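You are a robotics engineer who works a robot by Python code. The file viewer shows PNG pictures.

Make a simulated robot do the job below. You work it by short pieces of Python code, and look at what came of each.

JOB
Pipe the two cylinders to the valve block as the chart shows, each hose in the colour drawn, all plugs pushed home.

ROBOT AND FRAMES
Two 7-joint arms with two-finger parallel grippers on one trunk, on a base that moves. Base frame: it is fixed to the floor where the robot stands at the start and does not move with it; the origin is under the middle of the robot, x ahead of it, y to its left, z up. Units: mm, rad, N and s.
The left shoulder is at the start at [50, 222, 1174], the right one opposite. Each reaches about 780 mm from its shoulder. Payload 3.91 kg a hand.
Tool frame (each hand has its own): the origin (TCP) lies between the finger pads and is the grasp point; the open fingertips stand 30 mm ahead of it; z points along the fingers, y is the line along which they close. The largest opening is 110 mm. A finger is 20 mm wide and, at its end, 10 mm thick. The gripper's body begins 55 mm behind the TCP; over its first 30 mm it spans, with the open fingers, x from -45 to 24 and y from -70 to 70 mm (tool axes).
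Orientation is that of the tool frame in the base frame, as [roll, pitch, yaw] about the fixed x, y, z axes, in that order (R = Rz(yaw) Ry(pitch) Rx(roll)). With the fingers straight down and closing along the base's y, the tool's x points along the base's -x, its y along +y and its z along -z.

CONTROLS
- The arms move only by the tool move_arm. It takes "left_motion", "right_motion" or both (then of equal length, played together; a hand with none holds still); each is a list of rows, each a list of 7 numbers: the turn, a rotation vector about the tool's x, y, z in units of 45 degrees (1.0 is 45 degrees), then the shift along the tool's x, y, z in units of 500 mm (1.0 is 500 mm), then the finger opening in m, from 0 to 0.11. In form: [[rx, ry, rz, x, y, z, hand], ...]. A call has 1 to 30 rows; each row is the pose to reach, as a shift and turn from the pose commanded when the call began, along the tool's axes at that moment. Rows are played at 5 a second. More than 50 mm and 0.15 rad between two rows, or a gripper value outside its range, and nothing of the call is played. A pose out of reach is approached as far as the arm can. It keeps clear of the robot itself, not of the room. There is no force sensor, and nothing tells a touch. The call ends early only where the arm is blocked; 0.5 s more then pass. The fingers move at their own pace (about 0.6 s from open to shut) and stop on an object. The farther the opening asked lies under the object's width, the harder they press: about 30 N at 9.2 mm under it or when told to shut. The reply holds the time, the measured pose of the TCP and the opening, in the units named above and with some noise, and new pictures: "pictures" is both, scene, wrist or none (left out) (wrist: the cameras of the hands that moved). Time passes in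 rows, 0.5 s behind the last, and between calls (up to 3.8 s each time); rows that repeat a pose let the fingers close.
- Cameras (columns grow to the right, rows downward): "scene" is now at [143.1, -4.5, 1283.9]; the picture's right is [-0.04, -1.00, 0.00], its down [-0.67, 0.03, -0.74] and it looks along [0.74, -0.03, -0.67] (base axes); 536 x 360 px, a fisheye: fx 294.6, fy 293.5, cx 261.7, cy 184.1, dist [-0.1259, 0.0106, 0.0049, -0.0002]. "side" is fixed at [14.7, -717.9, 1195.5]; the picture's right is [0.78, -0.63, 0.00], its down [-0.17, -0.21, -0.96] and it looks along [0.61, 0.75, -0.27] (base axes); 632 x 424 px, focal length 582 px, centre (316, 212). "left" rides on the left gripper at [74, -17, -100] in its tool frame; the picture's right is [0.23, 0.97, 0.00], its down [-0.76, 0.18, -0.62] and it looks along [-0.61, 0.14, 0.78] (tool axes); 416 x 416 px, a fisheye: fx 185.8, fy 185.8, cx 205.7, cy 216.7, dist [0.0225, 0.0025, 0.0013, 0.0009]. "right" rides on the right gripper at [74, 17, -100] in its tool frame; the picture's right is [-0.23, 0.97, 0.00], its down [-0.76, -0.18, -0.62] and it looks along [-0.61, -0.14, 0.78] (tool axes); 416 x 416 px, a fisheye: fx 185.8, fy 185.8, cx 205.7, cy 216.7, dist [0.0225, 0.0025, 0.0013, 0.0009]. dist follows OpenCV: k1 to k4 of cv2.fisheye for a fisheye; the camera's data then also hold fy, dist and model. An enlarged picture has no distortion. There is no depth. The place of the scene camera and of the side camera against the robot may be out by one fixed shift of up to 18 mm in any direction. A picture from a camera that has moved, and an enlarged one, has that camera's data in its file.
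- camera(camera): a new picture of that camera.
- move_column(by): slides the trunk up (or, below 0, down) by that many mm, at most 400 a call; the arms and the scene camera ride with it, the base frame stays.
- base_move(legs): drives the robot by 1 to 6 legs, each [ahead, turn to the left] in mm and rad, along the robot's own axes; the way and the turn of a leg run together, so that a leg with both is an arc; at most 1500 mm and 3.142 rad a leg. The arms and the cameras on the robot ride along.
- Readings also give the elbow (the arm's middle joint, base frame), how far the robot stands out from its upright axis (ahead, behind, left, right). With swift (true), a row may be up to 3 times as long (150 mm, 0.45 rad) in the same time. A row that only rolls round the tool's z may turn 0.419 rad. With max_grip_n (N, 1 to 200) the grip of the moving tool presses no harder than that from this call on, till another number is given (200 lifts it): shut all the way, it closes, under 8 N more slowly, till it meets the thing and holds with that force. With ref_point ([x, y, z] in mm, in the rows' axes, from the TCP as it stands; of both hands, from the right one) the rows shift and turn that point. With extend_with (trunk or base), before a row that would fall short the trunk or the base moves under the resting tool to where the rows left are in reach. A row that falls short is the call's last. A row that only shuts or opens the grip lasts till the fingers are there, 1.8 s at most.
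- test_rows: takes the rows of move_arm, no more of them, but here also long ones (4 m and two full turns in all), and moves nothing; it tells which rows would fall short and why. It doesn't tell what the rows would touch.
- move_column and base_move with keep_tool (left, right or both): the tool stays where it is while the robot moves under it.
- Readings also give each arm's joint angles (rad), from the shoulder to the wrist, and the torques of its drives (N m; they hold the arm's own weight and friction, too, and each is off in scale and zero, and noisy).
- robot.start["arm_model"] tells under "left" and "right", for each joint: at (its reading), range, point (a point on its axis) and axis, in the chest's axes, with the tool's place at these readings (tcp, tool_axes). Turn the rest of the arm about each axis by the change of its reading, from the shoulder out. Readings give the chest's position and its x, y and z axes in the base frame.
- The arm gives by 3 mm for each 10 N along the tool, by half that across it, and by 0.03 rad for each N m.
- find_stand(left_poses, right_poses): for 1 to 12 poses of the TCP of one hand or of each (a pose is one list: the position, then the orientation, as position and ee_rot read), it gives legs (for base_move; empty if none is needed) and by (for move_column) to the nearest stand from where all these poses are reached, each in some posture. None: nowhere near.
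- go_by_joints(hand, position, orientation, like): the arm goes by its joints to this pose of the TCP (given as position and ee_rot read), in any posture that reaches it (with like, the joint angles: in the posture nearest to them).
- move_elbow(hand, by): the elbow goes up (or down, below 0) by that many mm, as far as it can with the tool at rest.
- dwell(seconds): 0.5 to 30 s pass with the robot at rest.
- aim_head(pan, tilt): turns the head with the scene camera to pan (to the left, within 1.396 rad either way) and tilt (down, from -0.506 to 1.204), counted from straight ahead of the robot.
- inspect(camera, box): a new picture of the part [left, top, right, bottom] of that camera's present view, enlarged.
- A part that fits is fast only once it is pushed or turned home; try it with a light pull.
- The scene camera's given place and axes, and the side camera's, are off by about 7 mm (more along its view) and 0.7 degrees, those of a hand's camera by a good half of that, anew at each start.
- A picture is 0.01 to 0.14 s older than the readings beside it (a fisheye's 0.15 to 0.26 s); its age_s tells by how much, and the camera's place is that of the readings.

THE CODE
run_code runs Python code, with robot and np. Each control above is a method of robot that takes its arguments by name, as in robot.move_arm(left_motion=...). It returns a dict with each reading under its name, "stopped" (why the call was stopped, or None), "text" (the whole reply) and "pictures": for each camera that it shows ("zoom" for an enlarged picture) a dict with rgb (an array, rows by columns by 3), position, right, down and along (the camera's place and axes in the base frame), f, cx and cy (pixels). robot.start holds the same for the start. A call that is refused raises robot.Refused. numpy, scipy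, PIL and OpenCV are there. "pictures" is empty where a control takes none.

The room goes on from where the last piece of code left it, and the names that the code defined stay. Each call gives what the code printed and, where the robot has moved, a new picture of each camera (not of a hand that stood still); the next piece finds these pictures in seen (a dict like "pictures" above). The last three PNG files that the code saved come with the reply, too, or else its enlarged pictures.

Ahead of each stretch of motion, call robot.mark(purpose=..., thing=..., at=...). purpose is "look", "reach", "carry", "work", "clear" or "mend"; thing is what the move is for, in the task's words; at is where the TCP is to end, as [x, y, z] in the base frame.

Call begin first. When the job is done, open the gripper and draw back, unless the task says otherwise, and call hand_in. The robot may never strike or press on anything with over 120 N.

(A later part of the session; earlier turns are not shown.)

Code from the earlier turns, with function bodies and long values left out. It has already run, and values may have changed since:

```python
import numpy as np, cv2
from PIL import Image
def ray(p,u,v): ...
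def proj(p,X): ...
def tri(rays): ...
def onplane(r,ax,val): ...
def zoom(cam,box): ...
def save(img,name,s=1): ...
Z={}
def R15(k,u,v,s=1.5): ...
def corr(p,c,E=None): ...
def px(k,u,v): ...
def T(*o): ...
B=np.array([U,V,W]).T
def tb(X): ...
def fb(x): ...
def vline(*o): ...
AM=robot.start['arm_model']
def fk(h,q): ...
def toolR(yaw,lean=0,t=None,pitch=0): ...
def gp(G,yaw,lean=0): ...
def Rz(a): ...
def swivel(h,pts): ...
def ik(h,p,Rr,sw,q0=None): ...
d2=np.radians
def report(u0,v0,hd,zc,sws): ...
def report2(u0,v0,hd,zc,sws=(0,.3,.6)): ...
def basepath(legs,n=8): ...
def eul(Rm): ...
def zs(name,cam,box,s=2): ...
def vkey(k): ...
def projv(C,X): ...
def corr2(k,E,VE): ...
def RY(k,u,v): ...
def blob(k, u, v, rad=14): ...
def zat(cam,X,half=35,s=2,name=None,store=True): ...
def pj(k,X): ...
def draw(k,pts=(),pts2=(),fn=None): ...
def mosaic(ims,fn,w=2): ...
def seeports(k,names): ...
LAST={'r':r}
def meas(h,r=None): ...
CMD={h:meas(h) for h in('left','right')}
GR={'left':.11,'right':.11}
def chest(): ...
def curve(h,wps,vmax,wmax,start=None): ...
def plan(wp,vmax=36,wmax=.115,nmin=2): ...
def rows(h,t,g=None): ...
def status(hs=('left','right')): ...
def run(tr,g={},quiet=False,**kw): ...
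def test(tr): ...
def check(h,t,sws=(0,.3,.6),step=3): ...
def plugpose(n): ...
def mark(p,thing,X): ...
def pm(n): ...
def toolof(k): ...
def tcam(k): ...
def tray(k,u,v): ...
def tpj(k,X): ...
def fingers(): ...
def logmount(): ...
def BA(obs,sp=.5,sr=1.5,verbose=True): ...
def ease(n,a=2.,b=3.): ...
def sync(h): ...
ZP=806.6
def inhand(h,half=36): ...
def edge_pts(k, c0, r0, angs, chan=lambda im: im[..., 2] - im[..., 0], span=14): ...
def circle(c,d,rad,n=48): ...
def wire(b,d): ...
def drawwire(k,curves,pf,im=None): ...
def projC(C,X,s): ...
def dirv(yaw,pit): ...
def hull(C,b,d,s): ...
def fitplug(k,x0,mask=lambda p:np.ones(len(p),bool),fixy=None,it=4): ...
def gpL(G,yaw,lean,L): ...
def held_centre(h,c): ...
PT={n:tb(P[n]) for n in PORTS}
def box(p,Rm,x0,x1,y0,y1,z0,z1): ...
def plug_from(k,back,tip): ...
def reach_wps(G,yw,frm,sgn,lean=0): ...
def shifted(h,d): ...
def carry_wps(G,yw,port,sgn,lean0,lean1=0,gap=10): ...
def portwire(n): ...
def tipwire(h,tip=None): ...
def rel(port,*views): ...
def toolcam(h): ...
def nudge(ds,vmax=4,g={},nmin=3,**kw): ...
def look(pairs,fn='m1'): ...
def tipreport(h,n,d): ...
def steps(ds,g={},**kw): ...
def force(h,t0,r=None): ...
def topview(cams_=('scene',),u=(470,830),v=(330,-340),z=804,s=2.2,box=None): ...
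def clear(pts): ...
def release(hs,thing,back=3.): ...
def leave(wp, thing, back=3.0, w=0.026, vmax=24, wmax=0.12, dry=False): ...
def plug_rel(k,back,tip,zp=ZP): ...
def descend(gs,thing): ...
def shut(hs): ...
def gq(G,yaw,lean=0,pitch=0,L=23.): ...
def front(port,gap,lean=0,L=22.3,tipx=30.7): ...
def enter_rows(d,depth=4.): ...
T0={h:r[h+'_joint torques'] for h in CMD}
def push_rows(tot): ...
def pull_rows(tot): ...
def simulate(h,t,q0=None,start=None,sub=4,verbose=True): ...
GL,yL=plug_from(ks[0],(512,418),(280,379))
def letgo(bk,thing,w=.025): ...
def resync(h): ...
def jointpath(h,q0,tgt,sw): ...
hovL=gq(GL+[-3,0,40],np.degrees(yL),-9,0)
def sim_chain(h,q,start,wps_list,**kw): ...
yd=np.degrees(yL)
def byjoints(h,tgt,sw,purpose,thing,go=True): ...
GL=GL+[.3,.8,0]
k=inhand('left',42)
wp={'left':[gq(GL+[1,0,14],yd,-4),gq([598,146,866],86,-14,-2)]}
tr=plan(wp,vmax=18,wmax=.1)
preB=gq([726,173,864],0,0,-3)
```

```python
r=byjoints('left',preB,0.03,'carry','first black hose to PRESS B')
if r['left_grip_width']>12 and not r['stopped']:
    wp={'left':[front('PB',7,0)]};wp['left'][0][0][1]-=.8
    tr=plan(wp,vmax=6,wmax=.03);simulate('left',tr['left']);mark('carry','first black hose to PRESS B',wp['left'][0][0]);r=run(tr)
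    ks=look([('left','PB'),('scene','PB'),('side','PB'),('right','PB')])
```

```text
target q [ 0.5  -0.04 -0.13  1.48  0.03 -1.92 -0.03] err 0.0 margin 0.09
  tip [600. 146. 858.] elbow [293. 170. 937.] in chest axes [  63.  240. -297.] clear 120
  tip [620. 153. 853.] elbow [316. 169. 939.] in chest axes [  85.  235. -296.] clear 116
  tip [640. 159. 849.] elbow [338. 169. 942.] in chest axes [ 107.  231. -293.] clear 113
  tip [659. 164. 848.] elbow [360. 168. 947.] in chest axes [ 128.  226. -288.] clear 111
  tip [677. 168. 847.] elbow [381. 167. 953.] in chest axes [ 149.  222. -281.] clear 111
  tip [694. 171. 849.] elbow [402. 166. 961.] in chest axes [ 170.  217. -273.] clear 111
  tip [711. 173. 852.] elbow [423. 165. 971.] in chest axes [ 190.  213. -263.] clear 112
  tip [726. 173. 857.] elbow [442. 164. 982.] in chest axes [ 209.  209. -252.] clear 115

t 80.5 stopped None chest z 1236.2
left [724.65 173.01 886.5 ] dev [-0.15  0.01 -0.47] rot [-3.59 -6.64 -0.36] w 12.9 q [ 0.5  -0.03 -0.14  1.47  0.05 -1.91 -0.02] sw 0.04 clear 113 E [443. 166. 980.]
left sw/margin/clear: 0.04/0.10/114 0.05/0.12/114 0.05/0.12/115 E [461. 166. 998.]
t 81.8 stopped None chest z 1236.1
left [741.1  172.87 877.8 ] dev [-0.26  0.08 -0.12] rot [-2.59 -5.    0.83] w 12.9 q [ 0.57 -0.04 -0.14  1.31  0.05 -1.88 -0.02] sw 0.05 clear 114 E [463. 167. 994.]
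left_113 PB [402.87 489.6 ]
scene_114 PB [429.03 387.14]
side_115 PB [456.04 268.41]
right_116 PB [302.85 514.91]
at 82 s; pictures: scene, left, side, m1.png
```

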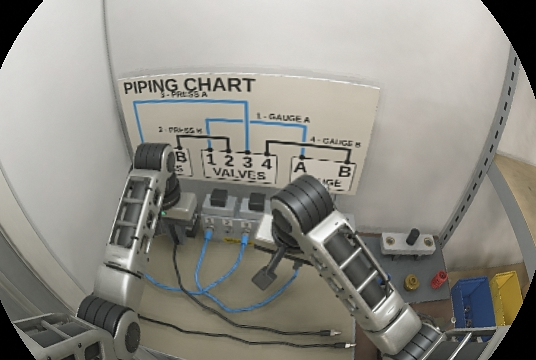

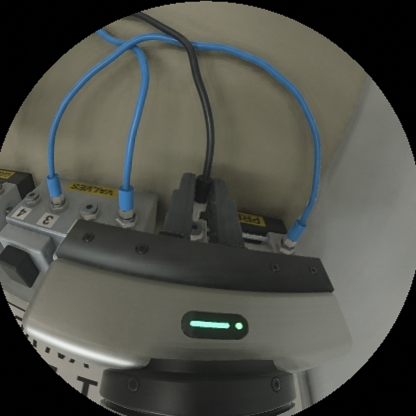

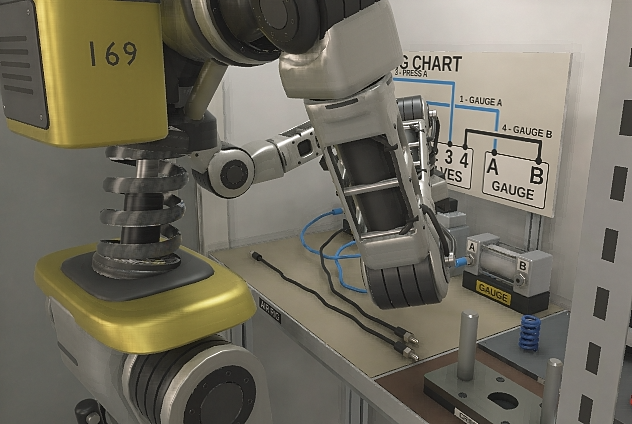

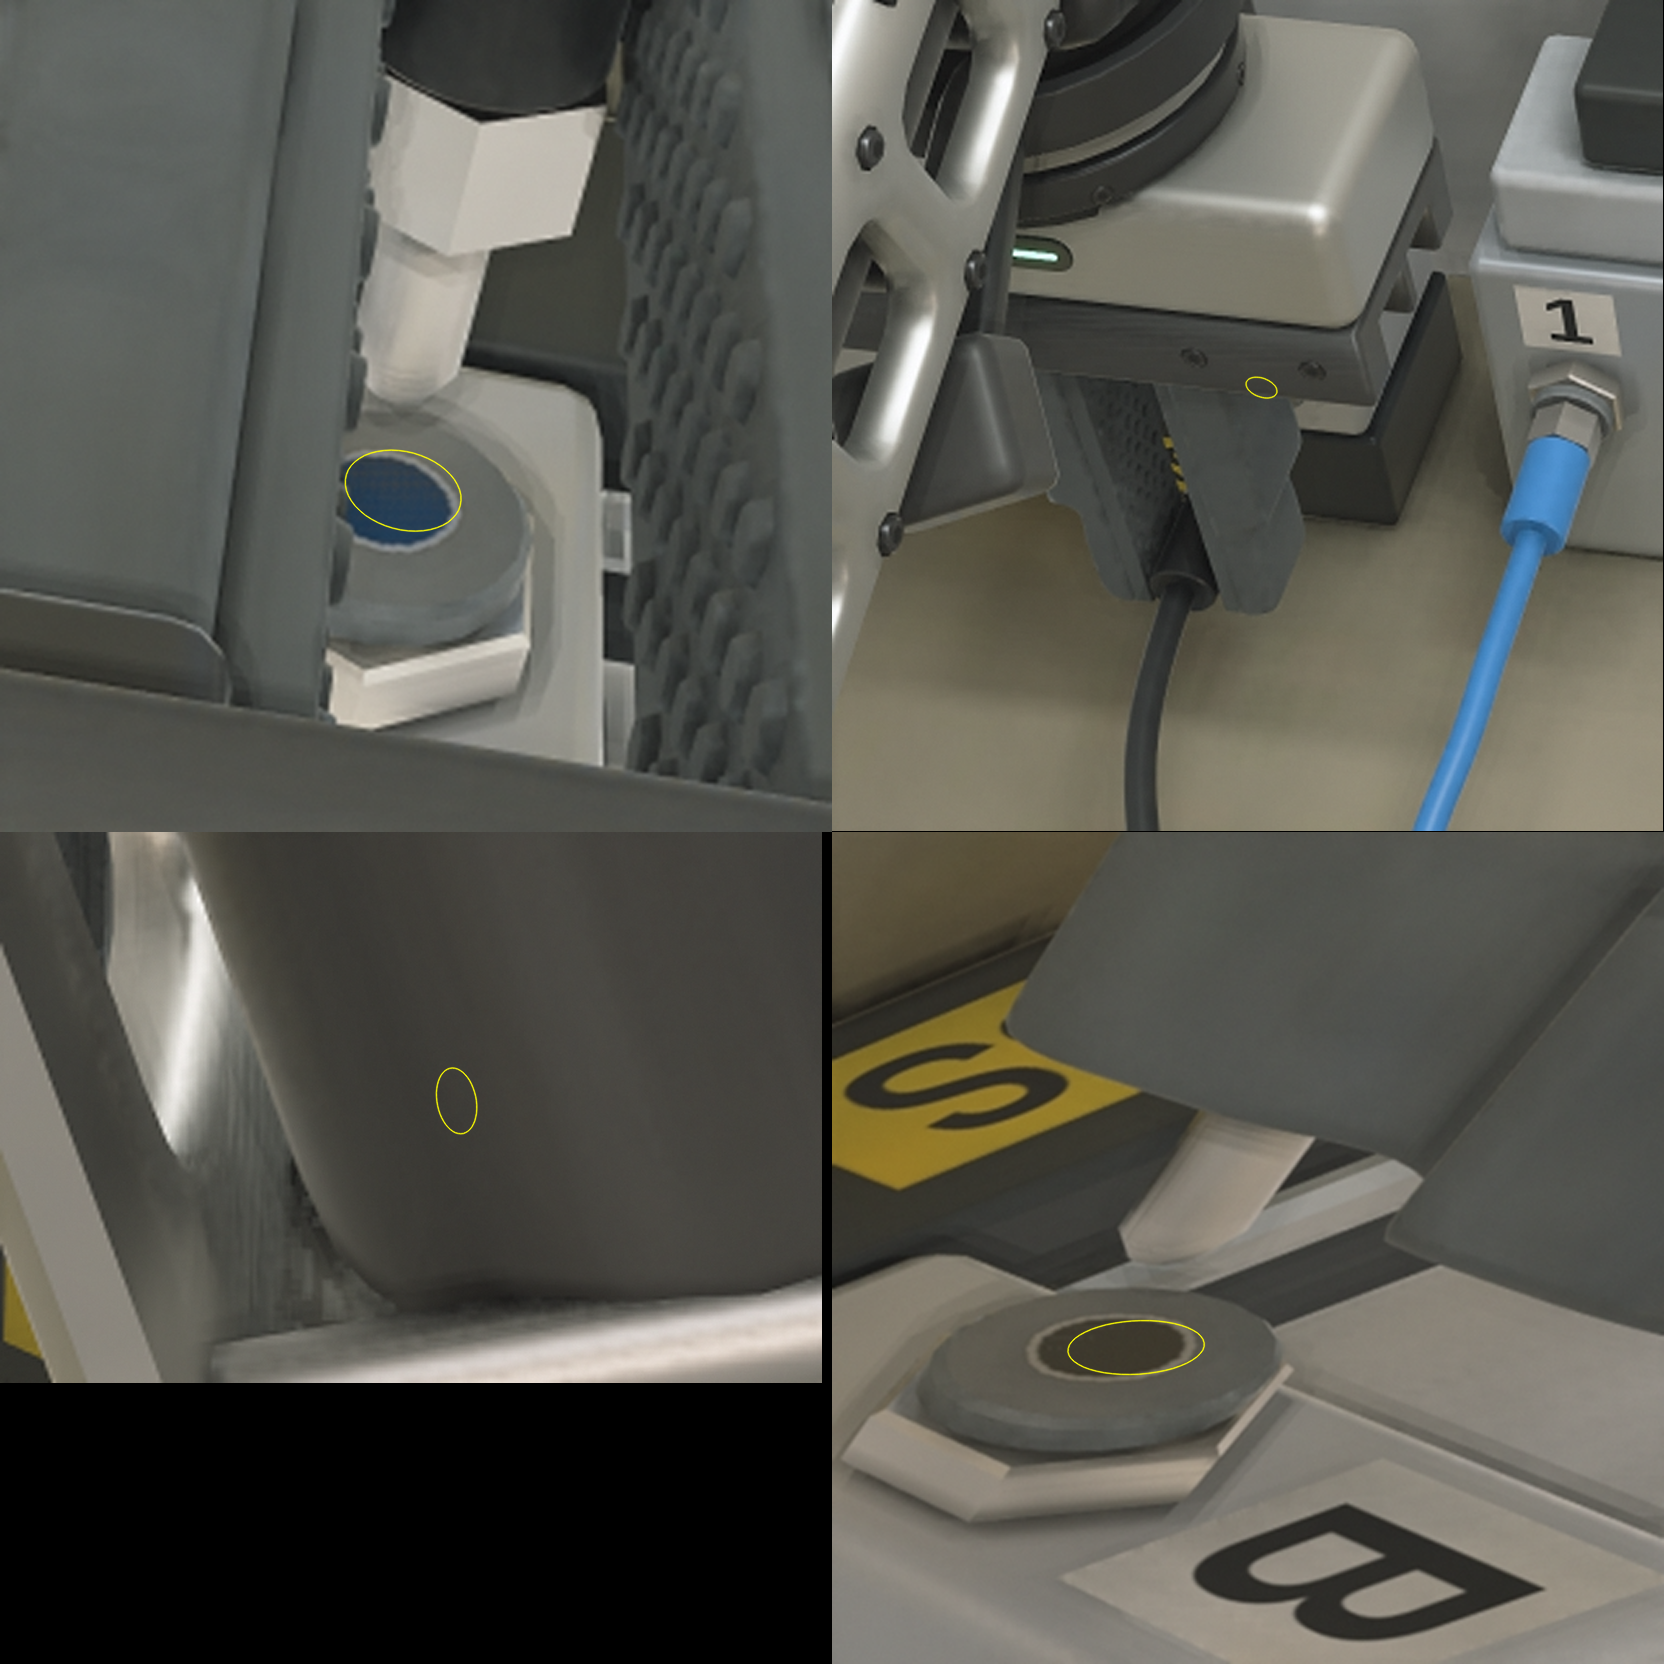

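```python
dL=rel('PB',(ks[0],(391,500),(406,380)),(ks[3],(281,514),(338,417)));tipreport('left','PB',dL)
assert abs(dL[1:]).max()<2.5
mark('work','plug of the first black hose into PRESS B',CMD['left'][0]+[11,0,0])
r=steps({'left':enter_rows(dL)})
T0['left']=r['left_joint torques']
ks=look([('left','PB'),('right','PB')])
```

```text
PB tip - port [-8.09 -0.84 -0.41] [0.02 0.02]
left cam dev [ 0.64 -0.81 -1.15] tip in tool (cam) [-28.89   0.77  21.65] (reading) [-29.76  -0.08  22.74] (cmd) [-29.61  -0.04  22.71]
t 83.4 stopped None chest z 1236.1
left [750.53 173.15 878.5 ] dev [-2.92 -0.48  0.18] rot [-3.6   3.    1.84] w 12.9 q [ 0.62 -0.04 -0.14  1.23  0.05 -1.86 -0.02] sw 0.05 clear 115 E [ 470.  166. 1005.]
left_117 PB [398.93 499.56]
right_118 PB [332.21 512.25]
at 83 s; pictures: scene, left, side, m1.png
```

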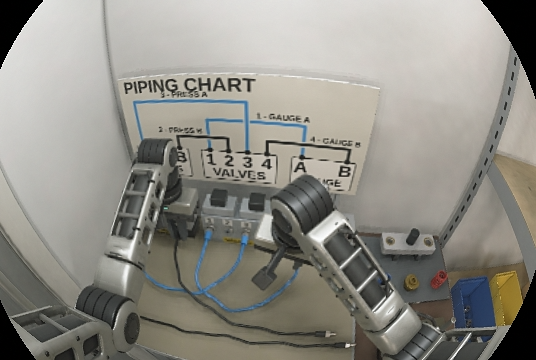

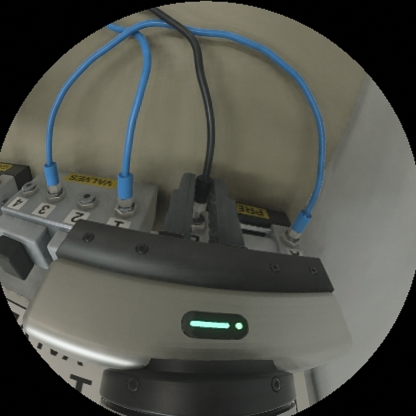

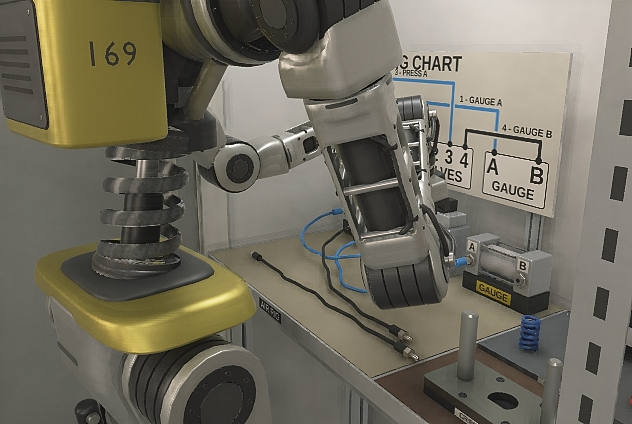

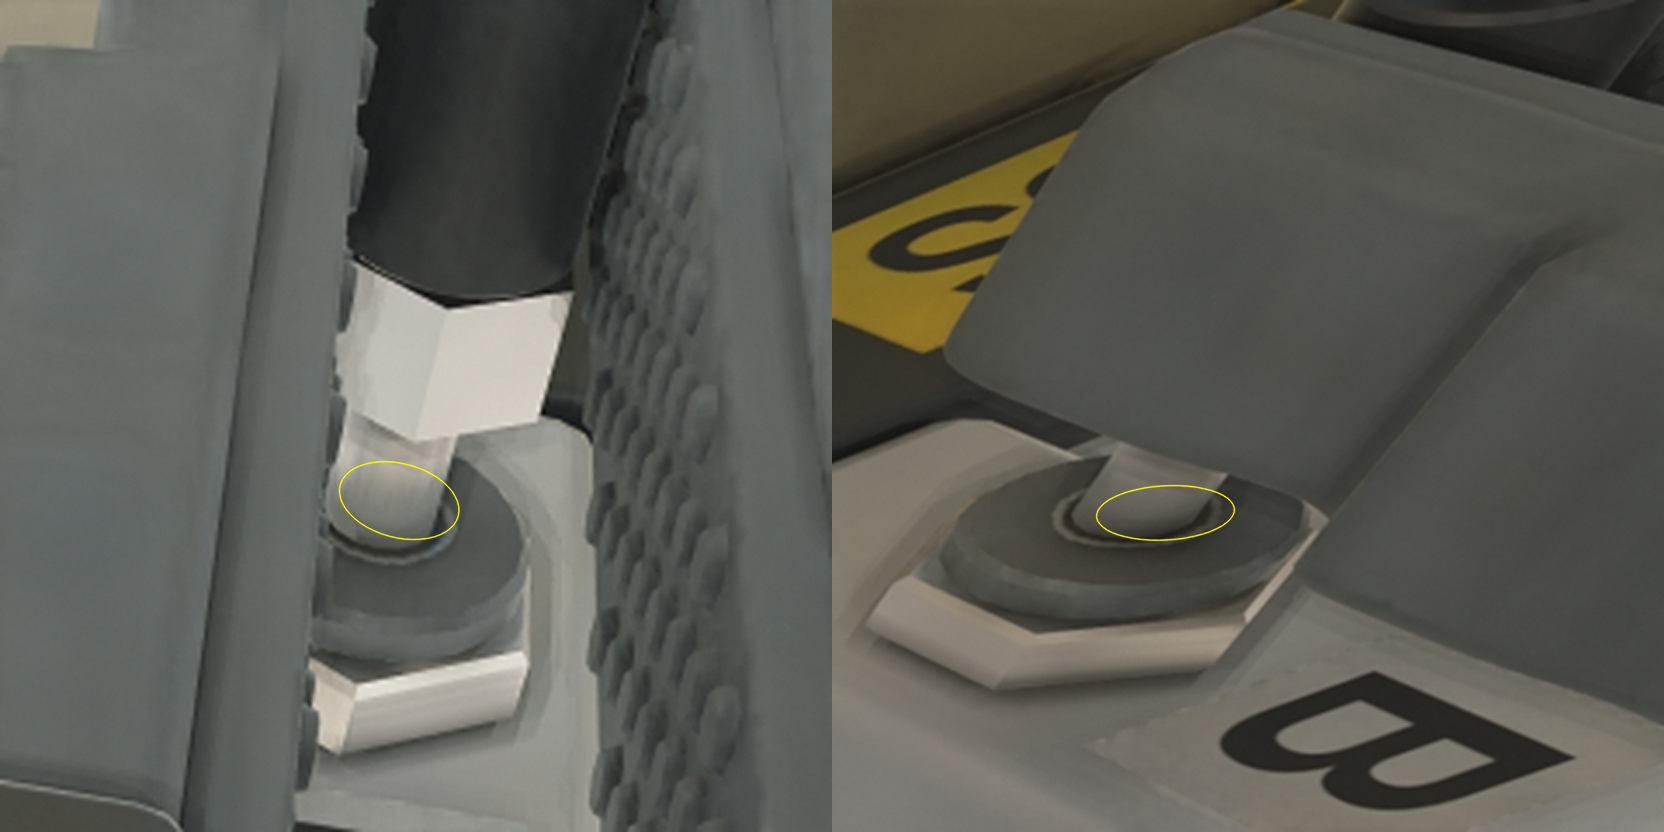

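```python
mark('work','plug of the first black hose into PRESS B',CMD['left'][0]+[19,0,0])
r=steps({'left':push_rows(19.)})
print(toolcam('left')[0]-CMD['left'][0],force('left',T0['left']))
ks=look([('left','PB'),('right','PB')])
```

```text
t 85.2 stopped None chest z 1236.7
left [763.62 173.29 878.6 ] dev [-8.83 -0.34  0.28] rot [-3.59 28.   -0.11] w 12.9 q [ 0.69 -0.05 -0.14  1.11  0.05 -1.84 -0.02] sw 0.05 clear 117 E [ 485.  168. 1018.]
[-8.09 -1.17  1.07] [19.04  0.69 -4.97]
left_119 PB [398.34 522.52]
right_120 PB [313.82 516.86]
at 85 s; pictures: scene, left, side, m1.png
```

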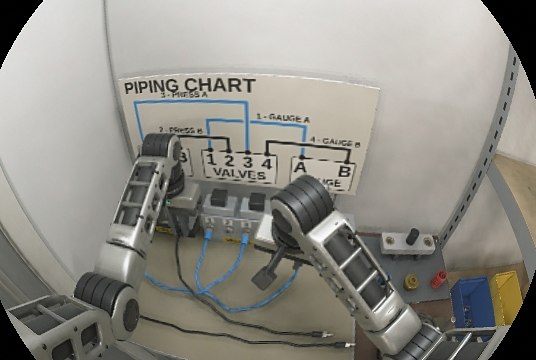

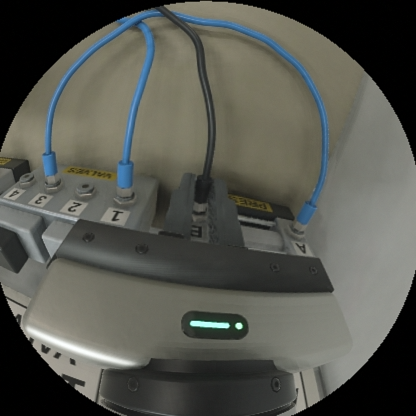

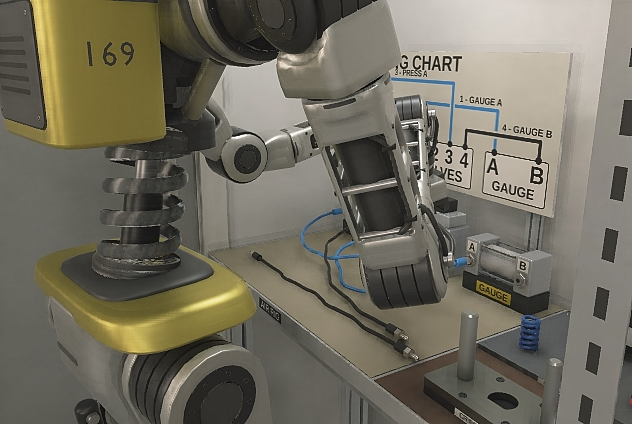

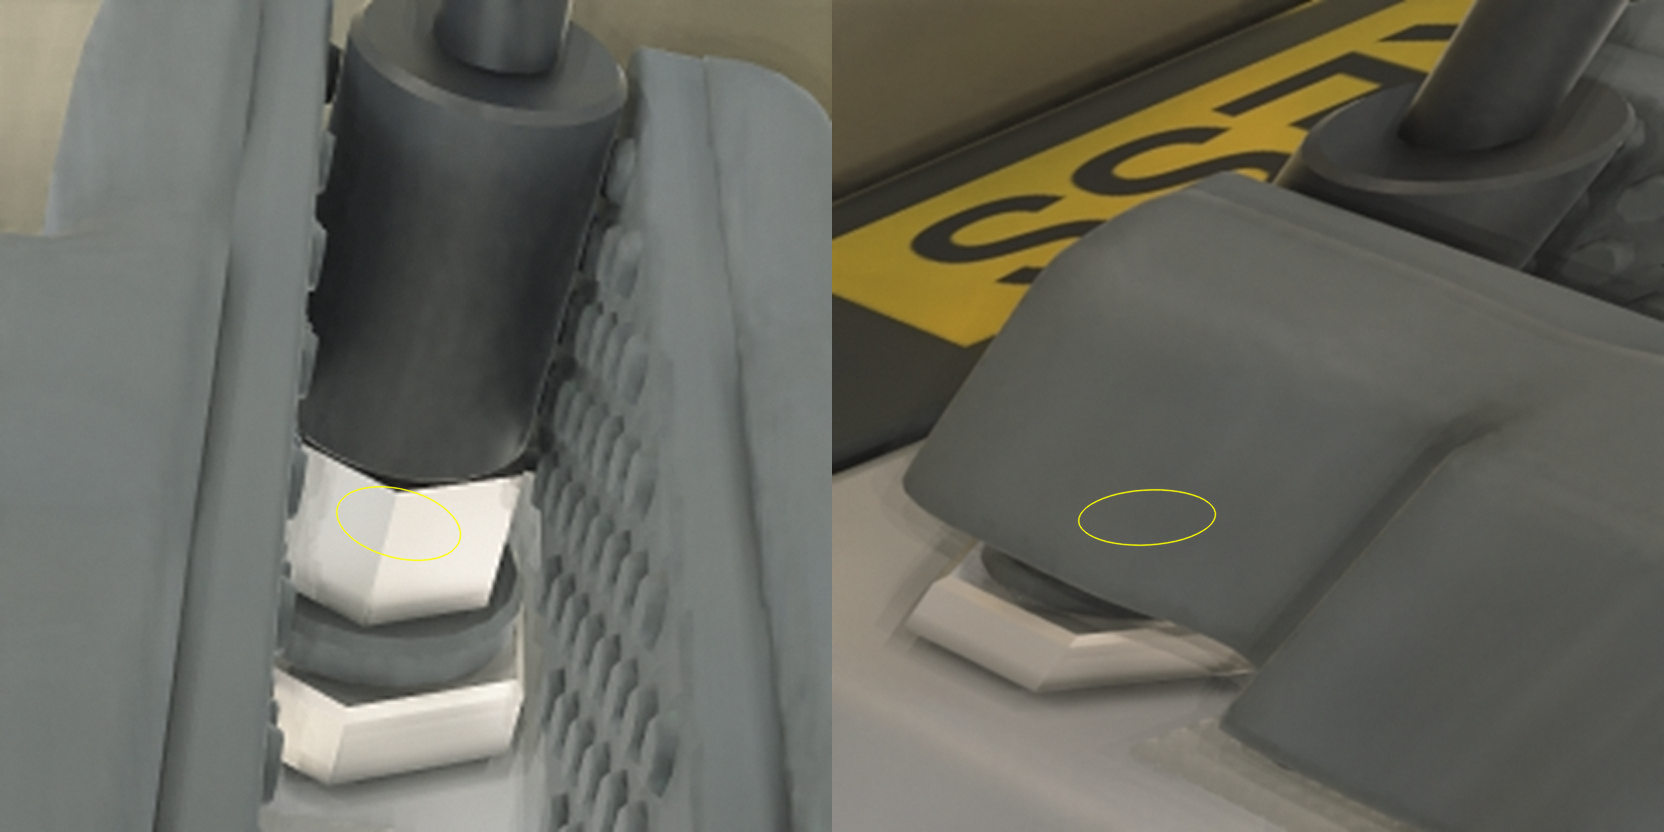

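```python
mark('work','black hose plug in PRESS B (light pull)',CMD['left'][0]+[-12.3,0,0])
r=steps({'left':pull_rows(12.3)})
print(force('left',T0['left']))
ks=look([('left','PB'),('side','PB')])
```

```text
t 86.5 stopped None chest z 1236.5
left [763.3  173.45 877.1 ] dev [ 3.15 -0.18 -1.22] rot [-1.59 -5.    2.83] w 12.8 q [ 0.65 -0.05 -0.14  1.19  0.05 -1.83 -0.02] sw 0.05 clear 115 E [ 477.  169. 1012.]
[-7.99 -0.18  3.06]
left_121 PB [389.1  523.97]
side_122 PB [456.04 268.41]
at 87 s; pictures: scene, side, m1.png
```

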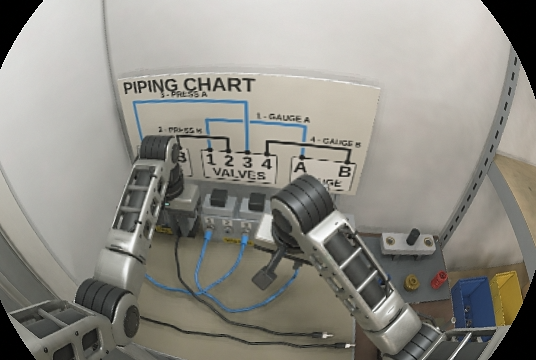

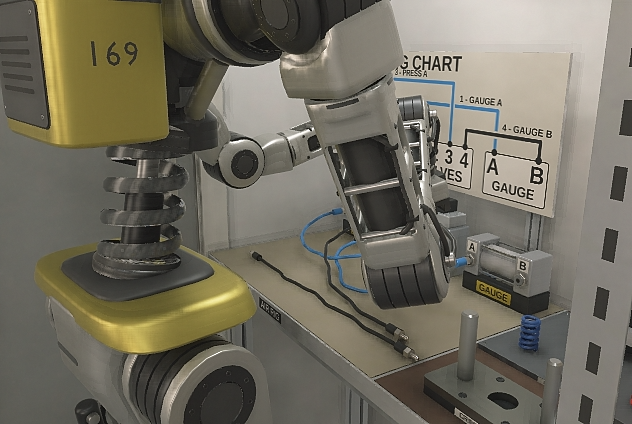

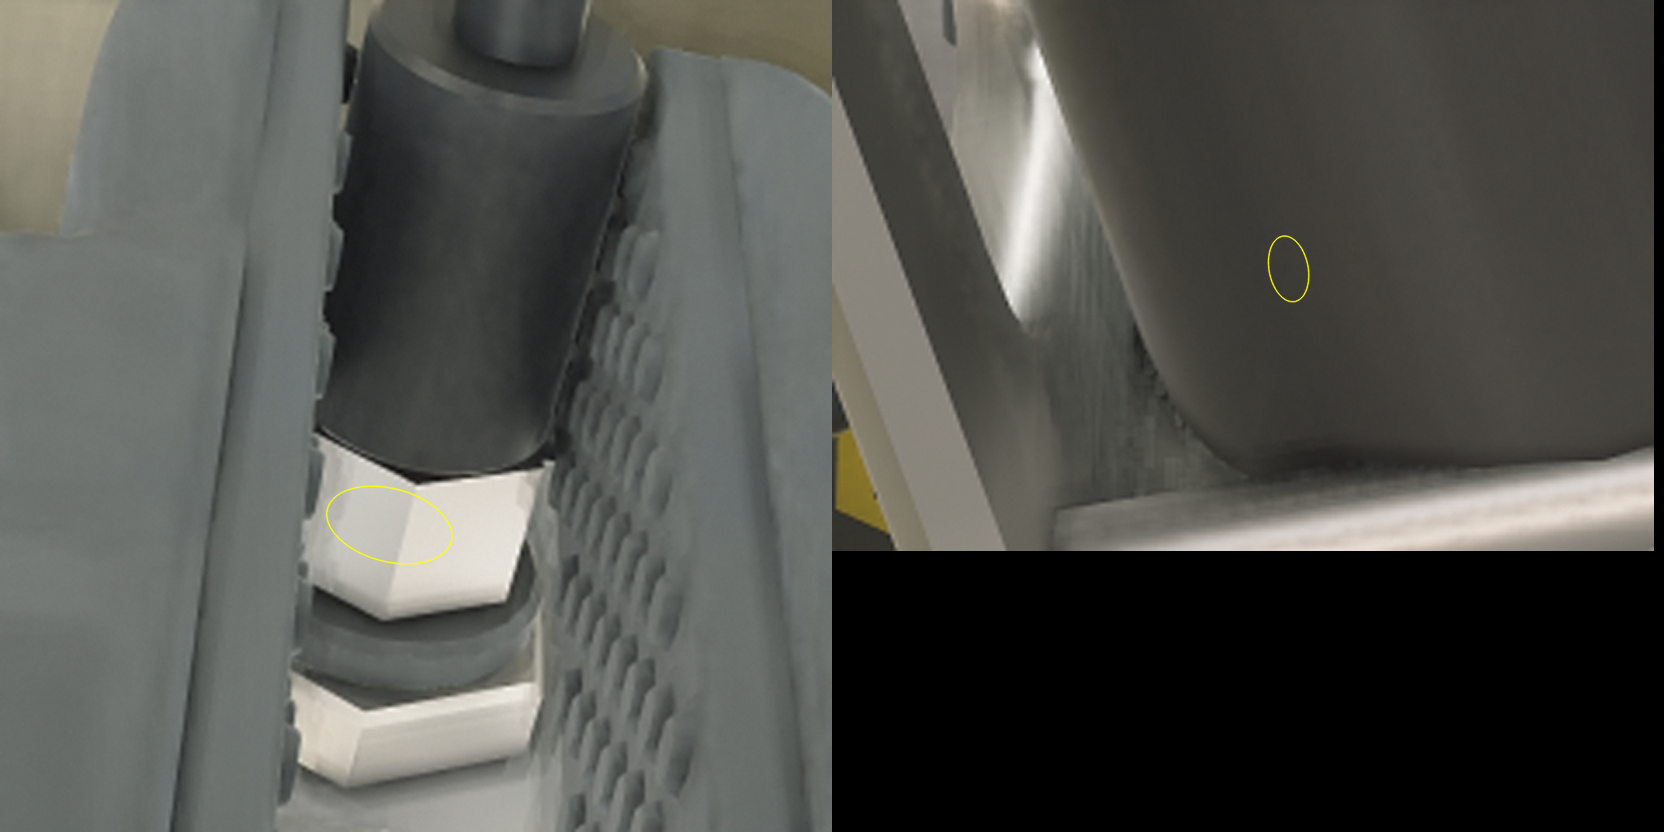

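```python
k1=zat('scene',fb([568,-160,806]),26,1.5); k2=zat('side',fb([568,-160,806]),26,1.3); k3=zat('right',fb([568,-160,806]),40,2)
mosaic([draw(k,fn='') for k in (k1,k2,k3)],'m1')
print(k1,k2,k3,[Z[k]['rgb'].shape for k in (k1,k2,k3)])
Image.fromarray(topview()[0]).save('top.png')
```

```text
scene_123 side_124 right_125 [(536, 536, 3), (424, 632, 3), (416, 416, 3)]
at 87 s; pictures: m1.png, top.png
```

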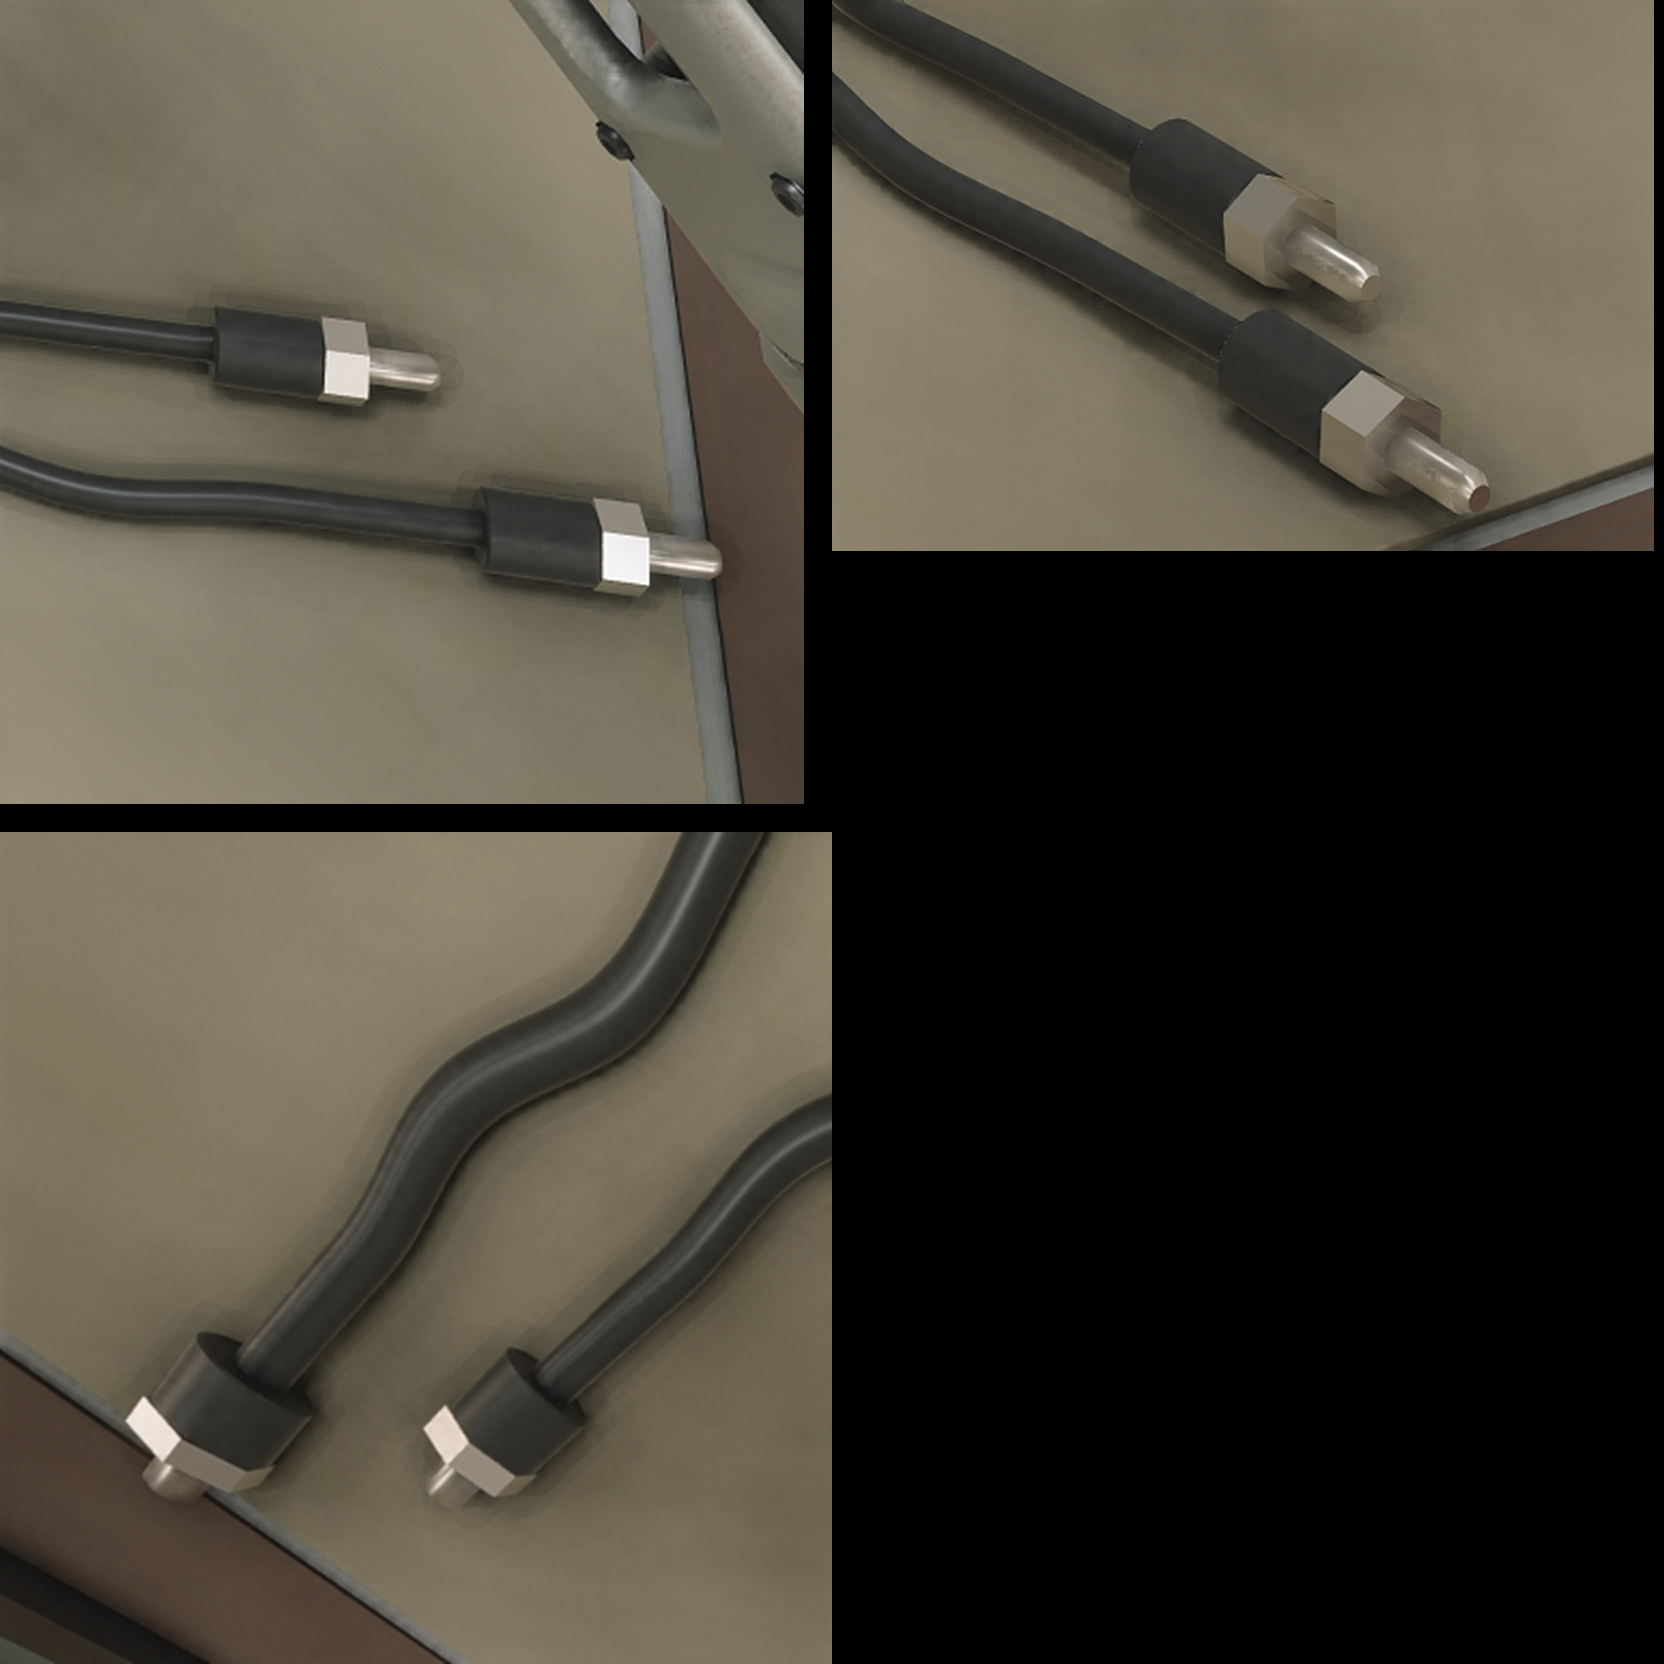

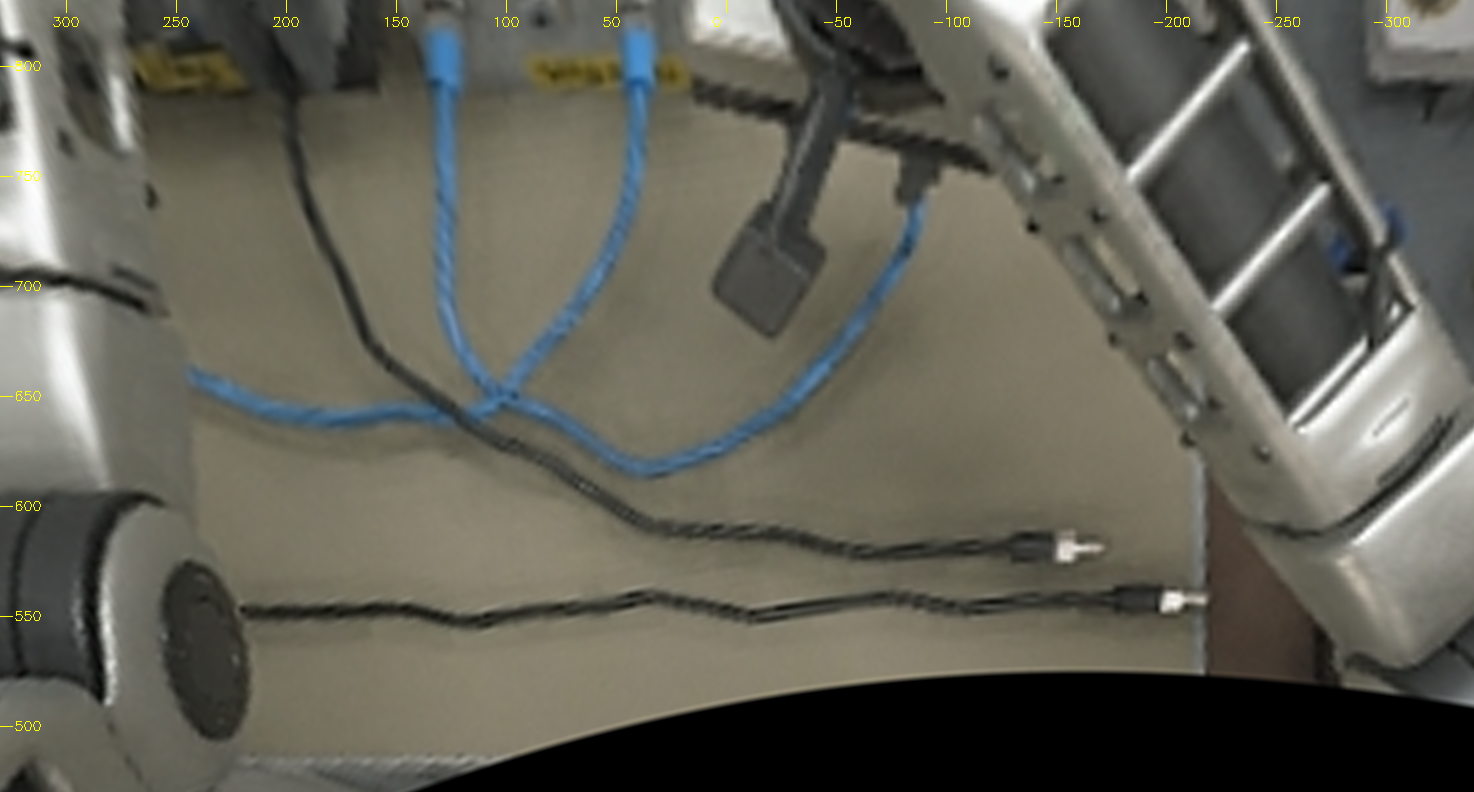

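```python
Ga,ya=plug_from('scene_123',(213,347),(440,373)); print(Ga,np.degrees(ya))
Gb,yb=plug_from('right_125',(547,1387-832),(447,1487-832)); print(Gb,np.degrees(yb))
Gc,yc=plug_from('side_124',(1160-832,160),(1370-832,288)); print(Gc,np.degrees(yc))
print('k2 hose', tb(onplane(RY('scene_123',270,503),2,803.2)), tb(onplane(RY('scene_123',210,497),2,803.2)))
print('k2 plug', plug_from('scene_123',(481,530),(721,560)))
print(CMD['left'][0],CMD['right'][0],GR)
```

```text
[ 579.15 -130.49  806.6 ] [ 580.6  -172.42  806.6 ] 41.961726262339745
[ 579.53 -141.46  806.6 ] -88.0107698475822
[ 579.63 -130.23  806.6 ] [ 580.35 -167.25  806.6 ] 37.02419181134673
[ 579.8  -138.74  806.6 ] -88.88847820340642
[ 579.28 -128.49  806.6 ] [ 579.83 -171.19  806.6 ] 42.700011195998094
[ 579.43 -139.84  806.6 ] -89.25949107616165
k2 hose [ 555.97 -140.91  803.2 ] [ 555.42 -130.12  803.2 ]
[ 555.97 -177.75  806.6 ] [ 557.19 -219.72  806.6 ] 41.98830964323523
k2 plug (array([ 556.29, -188.74,  806.6 ]), np.float64(-1.5416236818790678))
[760.15 173.63 878.32] [694.16 -62.81 908.23] {'left': 0.0, 'right': 0.028}
at 87 s; pictures: none, as the robot has not moved
```

```python
G1=np.array([579.7,-141.0,ZP]);Y1=-88.5
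sv=dict(CMD)
CMD['left']=shifted('left',[3.3,0,0])
wl=[shifted('left',[-4,0,16]),gq([722,190,886],3,0,-4),gq([688,222,888],8,0,-8)]
wr=[gq([640,-105,866],-50,3,-6),gq(G1+[0,0,24],Y1,0,0)]
tr=plan({'left':wl,'right':wr},vmax=30,wmax=.12)
print(len(tr['left']))
simulate('left',tr['left']);qr=simulate('right',tr['right']);print(qr)
# the carry that follows
CMD['right']=gpL(G1,d2(Y1),0,22.)
wc=[gq(G1+[2,1,22],Y1,0,0),gq([640,-110,876],-66,5,-3),gq([700,-30,890],-30,9,-5),gq([722,45,882],-7,12,-2),gpL(PT['2']+[-46,-1,5],0,d2(12),22.3),front('2',7,12)]
tc=plan({'right':wc},vmax=30,wmax=.11);print(len(tc['right']));q2=simulate('right',tc['right'],qr);print(q2)
t3=[shifted('right',[0,0,0])];print(simulate('right',[(front('2',7,12)[0]+[x,0,0],front('2',7,12)[1]) for x in (10,20,30)],q2,front('2',7,12)))
CMD.update(sv)
```

```text
14
left sw/margin/clear: 0.05/0.14/115 0.05/0.09/114 0.05/0.05/110 0.05/0.03/105 0.05/0.03/98 0.06/0.03/93 0.06/0.03/91 E [404. 184. 966.]
right sw/margin/clear: 0.24/0.07/202 0.15/-0.00/204 0.07/-0.04/204 -0.02/-0.06/204 -0.12/-0.04/204 -0.20/-0.00/204 -0.23/0.01/204 E [ 329. -242.  943.]
[-0.14 -0.15 -0.3   2.09 -0.2  -1.99  1.91]
18
right sw/margin/clear: -0.22/0.00/204 -0.13/-0.07/204 -0.03/-0.06/204 0.03/-0.01/204 0.09/0.05/204 0.13/0.11/204 0.15/0.20/204 0.18/0.17/204 0.19/0.16/204 E [ 536. -174. 1025.]
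[ 0.68 -0.24 -0.55  1.07  0.33 -1.62  0.8 ]
right sw/margin/clear: 0.19/0.16/204 0.21/0.14/204 E [ 556. -166. 1048.]
[ 0.79 -0.26 -0.52  0.89  0.35 -1.55  0.75]
at 87 s; pictures: none, as the robot has not moved
```

```python
print(AM['right']['range'])
def trial(wl,wr,wc,vb=True):
    sv=dict(CMD)
    CMD['left']=shifted('left',[3.3,0,0])
    tr=plan({'left':wl,'right':wr},vmax=30,wmax=.12);print(len(tr['left']))
    simulate('left',tr['left']);qr=simulate('right',tr['right']);print(qr)
    CMD['right']=wr[-1]
    td=plan({'right':[gp(G1+[0,0,8],d2(Y1),0),gpL(G1,d2(Y1),0,22.)]},vmax=12,wmax=.06);qr=simulate('right',td['right'],qr);print(qr)
    CMD['right']=gpL(G1,d2(Y1),0,22.)
    tc=plan({'right':wc},vmax=30,wmax=.11);print(len(tc['right']));q2=simulate('right',tc['right'],qr);print(q2)
    print(simulate('right',[(wc[-1][0]+[x,0,0],wc[-1][1]) for x in (10,20,30)],q2,wc[-1]))
    CMD.update(sv);return tr
wl=[(CMD['left'][0]+[-1,0,16],CMD['left'][1]),gq([728,190,886],3,0,-8),gq([700,222,888],8,0,-13)]
wr=[gq([645,-105,858],-50,11,-10),gq(G1+[0,0,22],Y1,5,0)]
wc=[gq(G1+[3,1,20],Y1,4,0),gq([645,-112,868],-68,15,-6),gq([705,-30,887],-30,14,-7),gq([724,45,880],-7,13,-2),gpL(PT['2']+[-46,-1,5],0,d2(12),22.3),front('2',7,12)]
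tr=trial(wl,wr,wc)
```

```text
[[-1.15192, 2.96706], [-0.40143, 2.56563], [-2.56563, 2.56563], [0.03491, 2.51327], [-2.86234, 2.86234], [-2.00713, 2.00713], [-3.00197, 3.00197]]
14
left sw/margin/clear: 0.05/0.14/115 0.05/0.10/114 0.05/0.09/110 0.05/0.10/104 0.05/0.11/99 0.05/0.12/93 0.06/0.12/92 E [398. 183. 963.]
right sw/margin/clear: 0.24/0.11/201 0.16/0.11/202 0.07/0.12/204 -0.02/0.12/204 -0.12/0.12/204 -0.21/0.11/204 -0.23/0.11/204 E [ 312. -251.  944.]
[-0.2  -0.13 -0.33  2.14 -0.23 -1.9   1.93]
right sw/margin/clear: -0.23/0.09/204 -0.23/0.08/204 -0.23/0.10/204 E [ 321. -246.  943.]
[-0.17 -0.14 -0.29  2.03 -0.19 -1.9   1.92]
19
right sw/margin/clear: -0.23/0.10/204 -0.20/0.11/204 -0.08/0.13/204 -0.00/0.12/204 0.06/0.13/204 0.11/0.16/204 0.14/0.20/204 0.16/0.24/204 0.19/0.17/204 0.20/0.17/204 E [ 537. -175. 1025.]
[ 0.69 -0.24 -0.57  1.07  0.34 -1.62  0.81]
right sw/margin/clear: 0.21/0.16/204 0.22/0.15/204 E [ 557. -167. 1048.]
[ 0.79 -0.25 -0.53  0.89  0.36 -1.55  0.75]
at 87 s; pictures: none, as the robot has not moved
```

```python
r=letgo({'left':3.3},'black hose plug in PRESS B')
wl=[shifted('left',[-4,0,16]),gq([728,190,886],3,0,-8),gq([700,222,888],8,0,-13)]
tr=plan({'left':wl,'right':wr},vmax=30,wmax=.12)
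test(tr)
n=len(tr['right'])
mark('reach','free plug of the black hose from PRESS B',wr[-1][0])
r=run(tr,{'right':list(np.linspace(.028,.021,n))})
k=inhand('right',44);k2=zat('side',fb(G1),22,1.3)
mosaic([draw(k,[tpj(k,G1)] if False else [],fn=''),draw(k2,fn='')],'m1');print(k,k2)
```

```text
t 87.3 stopped None chest z 1237.4
left [762.87 174.41 878.4 ] dev [-0.58  0.78  0.08] rot [-2.59  1.    1.84] w 24.9 q [ 0.66 -0.05 -0.14  1.17  0.05 -1.83 -0.02] sw 0.05 clear 115 E [ 481.  163. 1017.]
14 rows: every row is in reach
t 90.5 stopped None chest z 1237.2
left [694.93 220.87 911.5 ] dev [ 0.05 -0.41  1.09] rot [-3.03  3.51 -6.18] w 24.9 q [ 0.35  0.04 -0.04  1.77  0.06 -1.89  0.01] sw 0.06 clear 91 E [396. 182. 963.]
right [ 576.43 -142.31  852.4 ] dev [-1.27 -1.25  0.89] rot [-1.84 -6.37 -1.54] w 21.5 q [-0.12  0.06 -0.45  2.14 -0.06 -1.93  2.15] sw -0.00 clear 198 E [ 341. -301.  938.]
right_126 side_127
at 91 s; pictures: scene, right, left, side, m1.png
```

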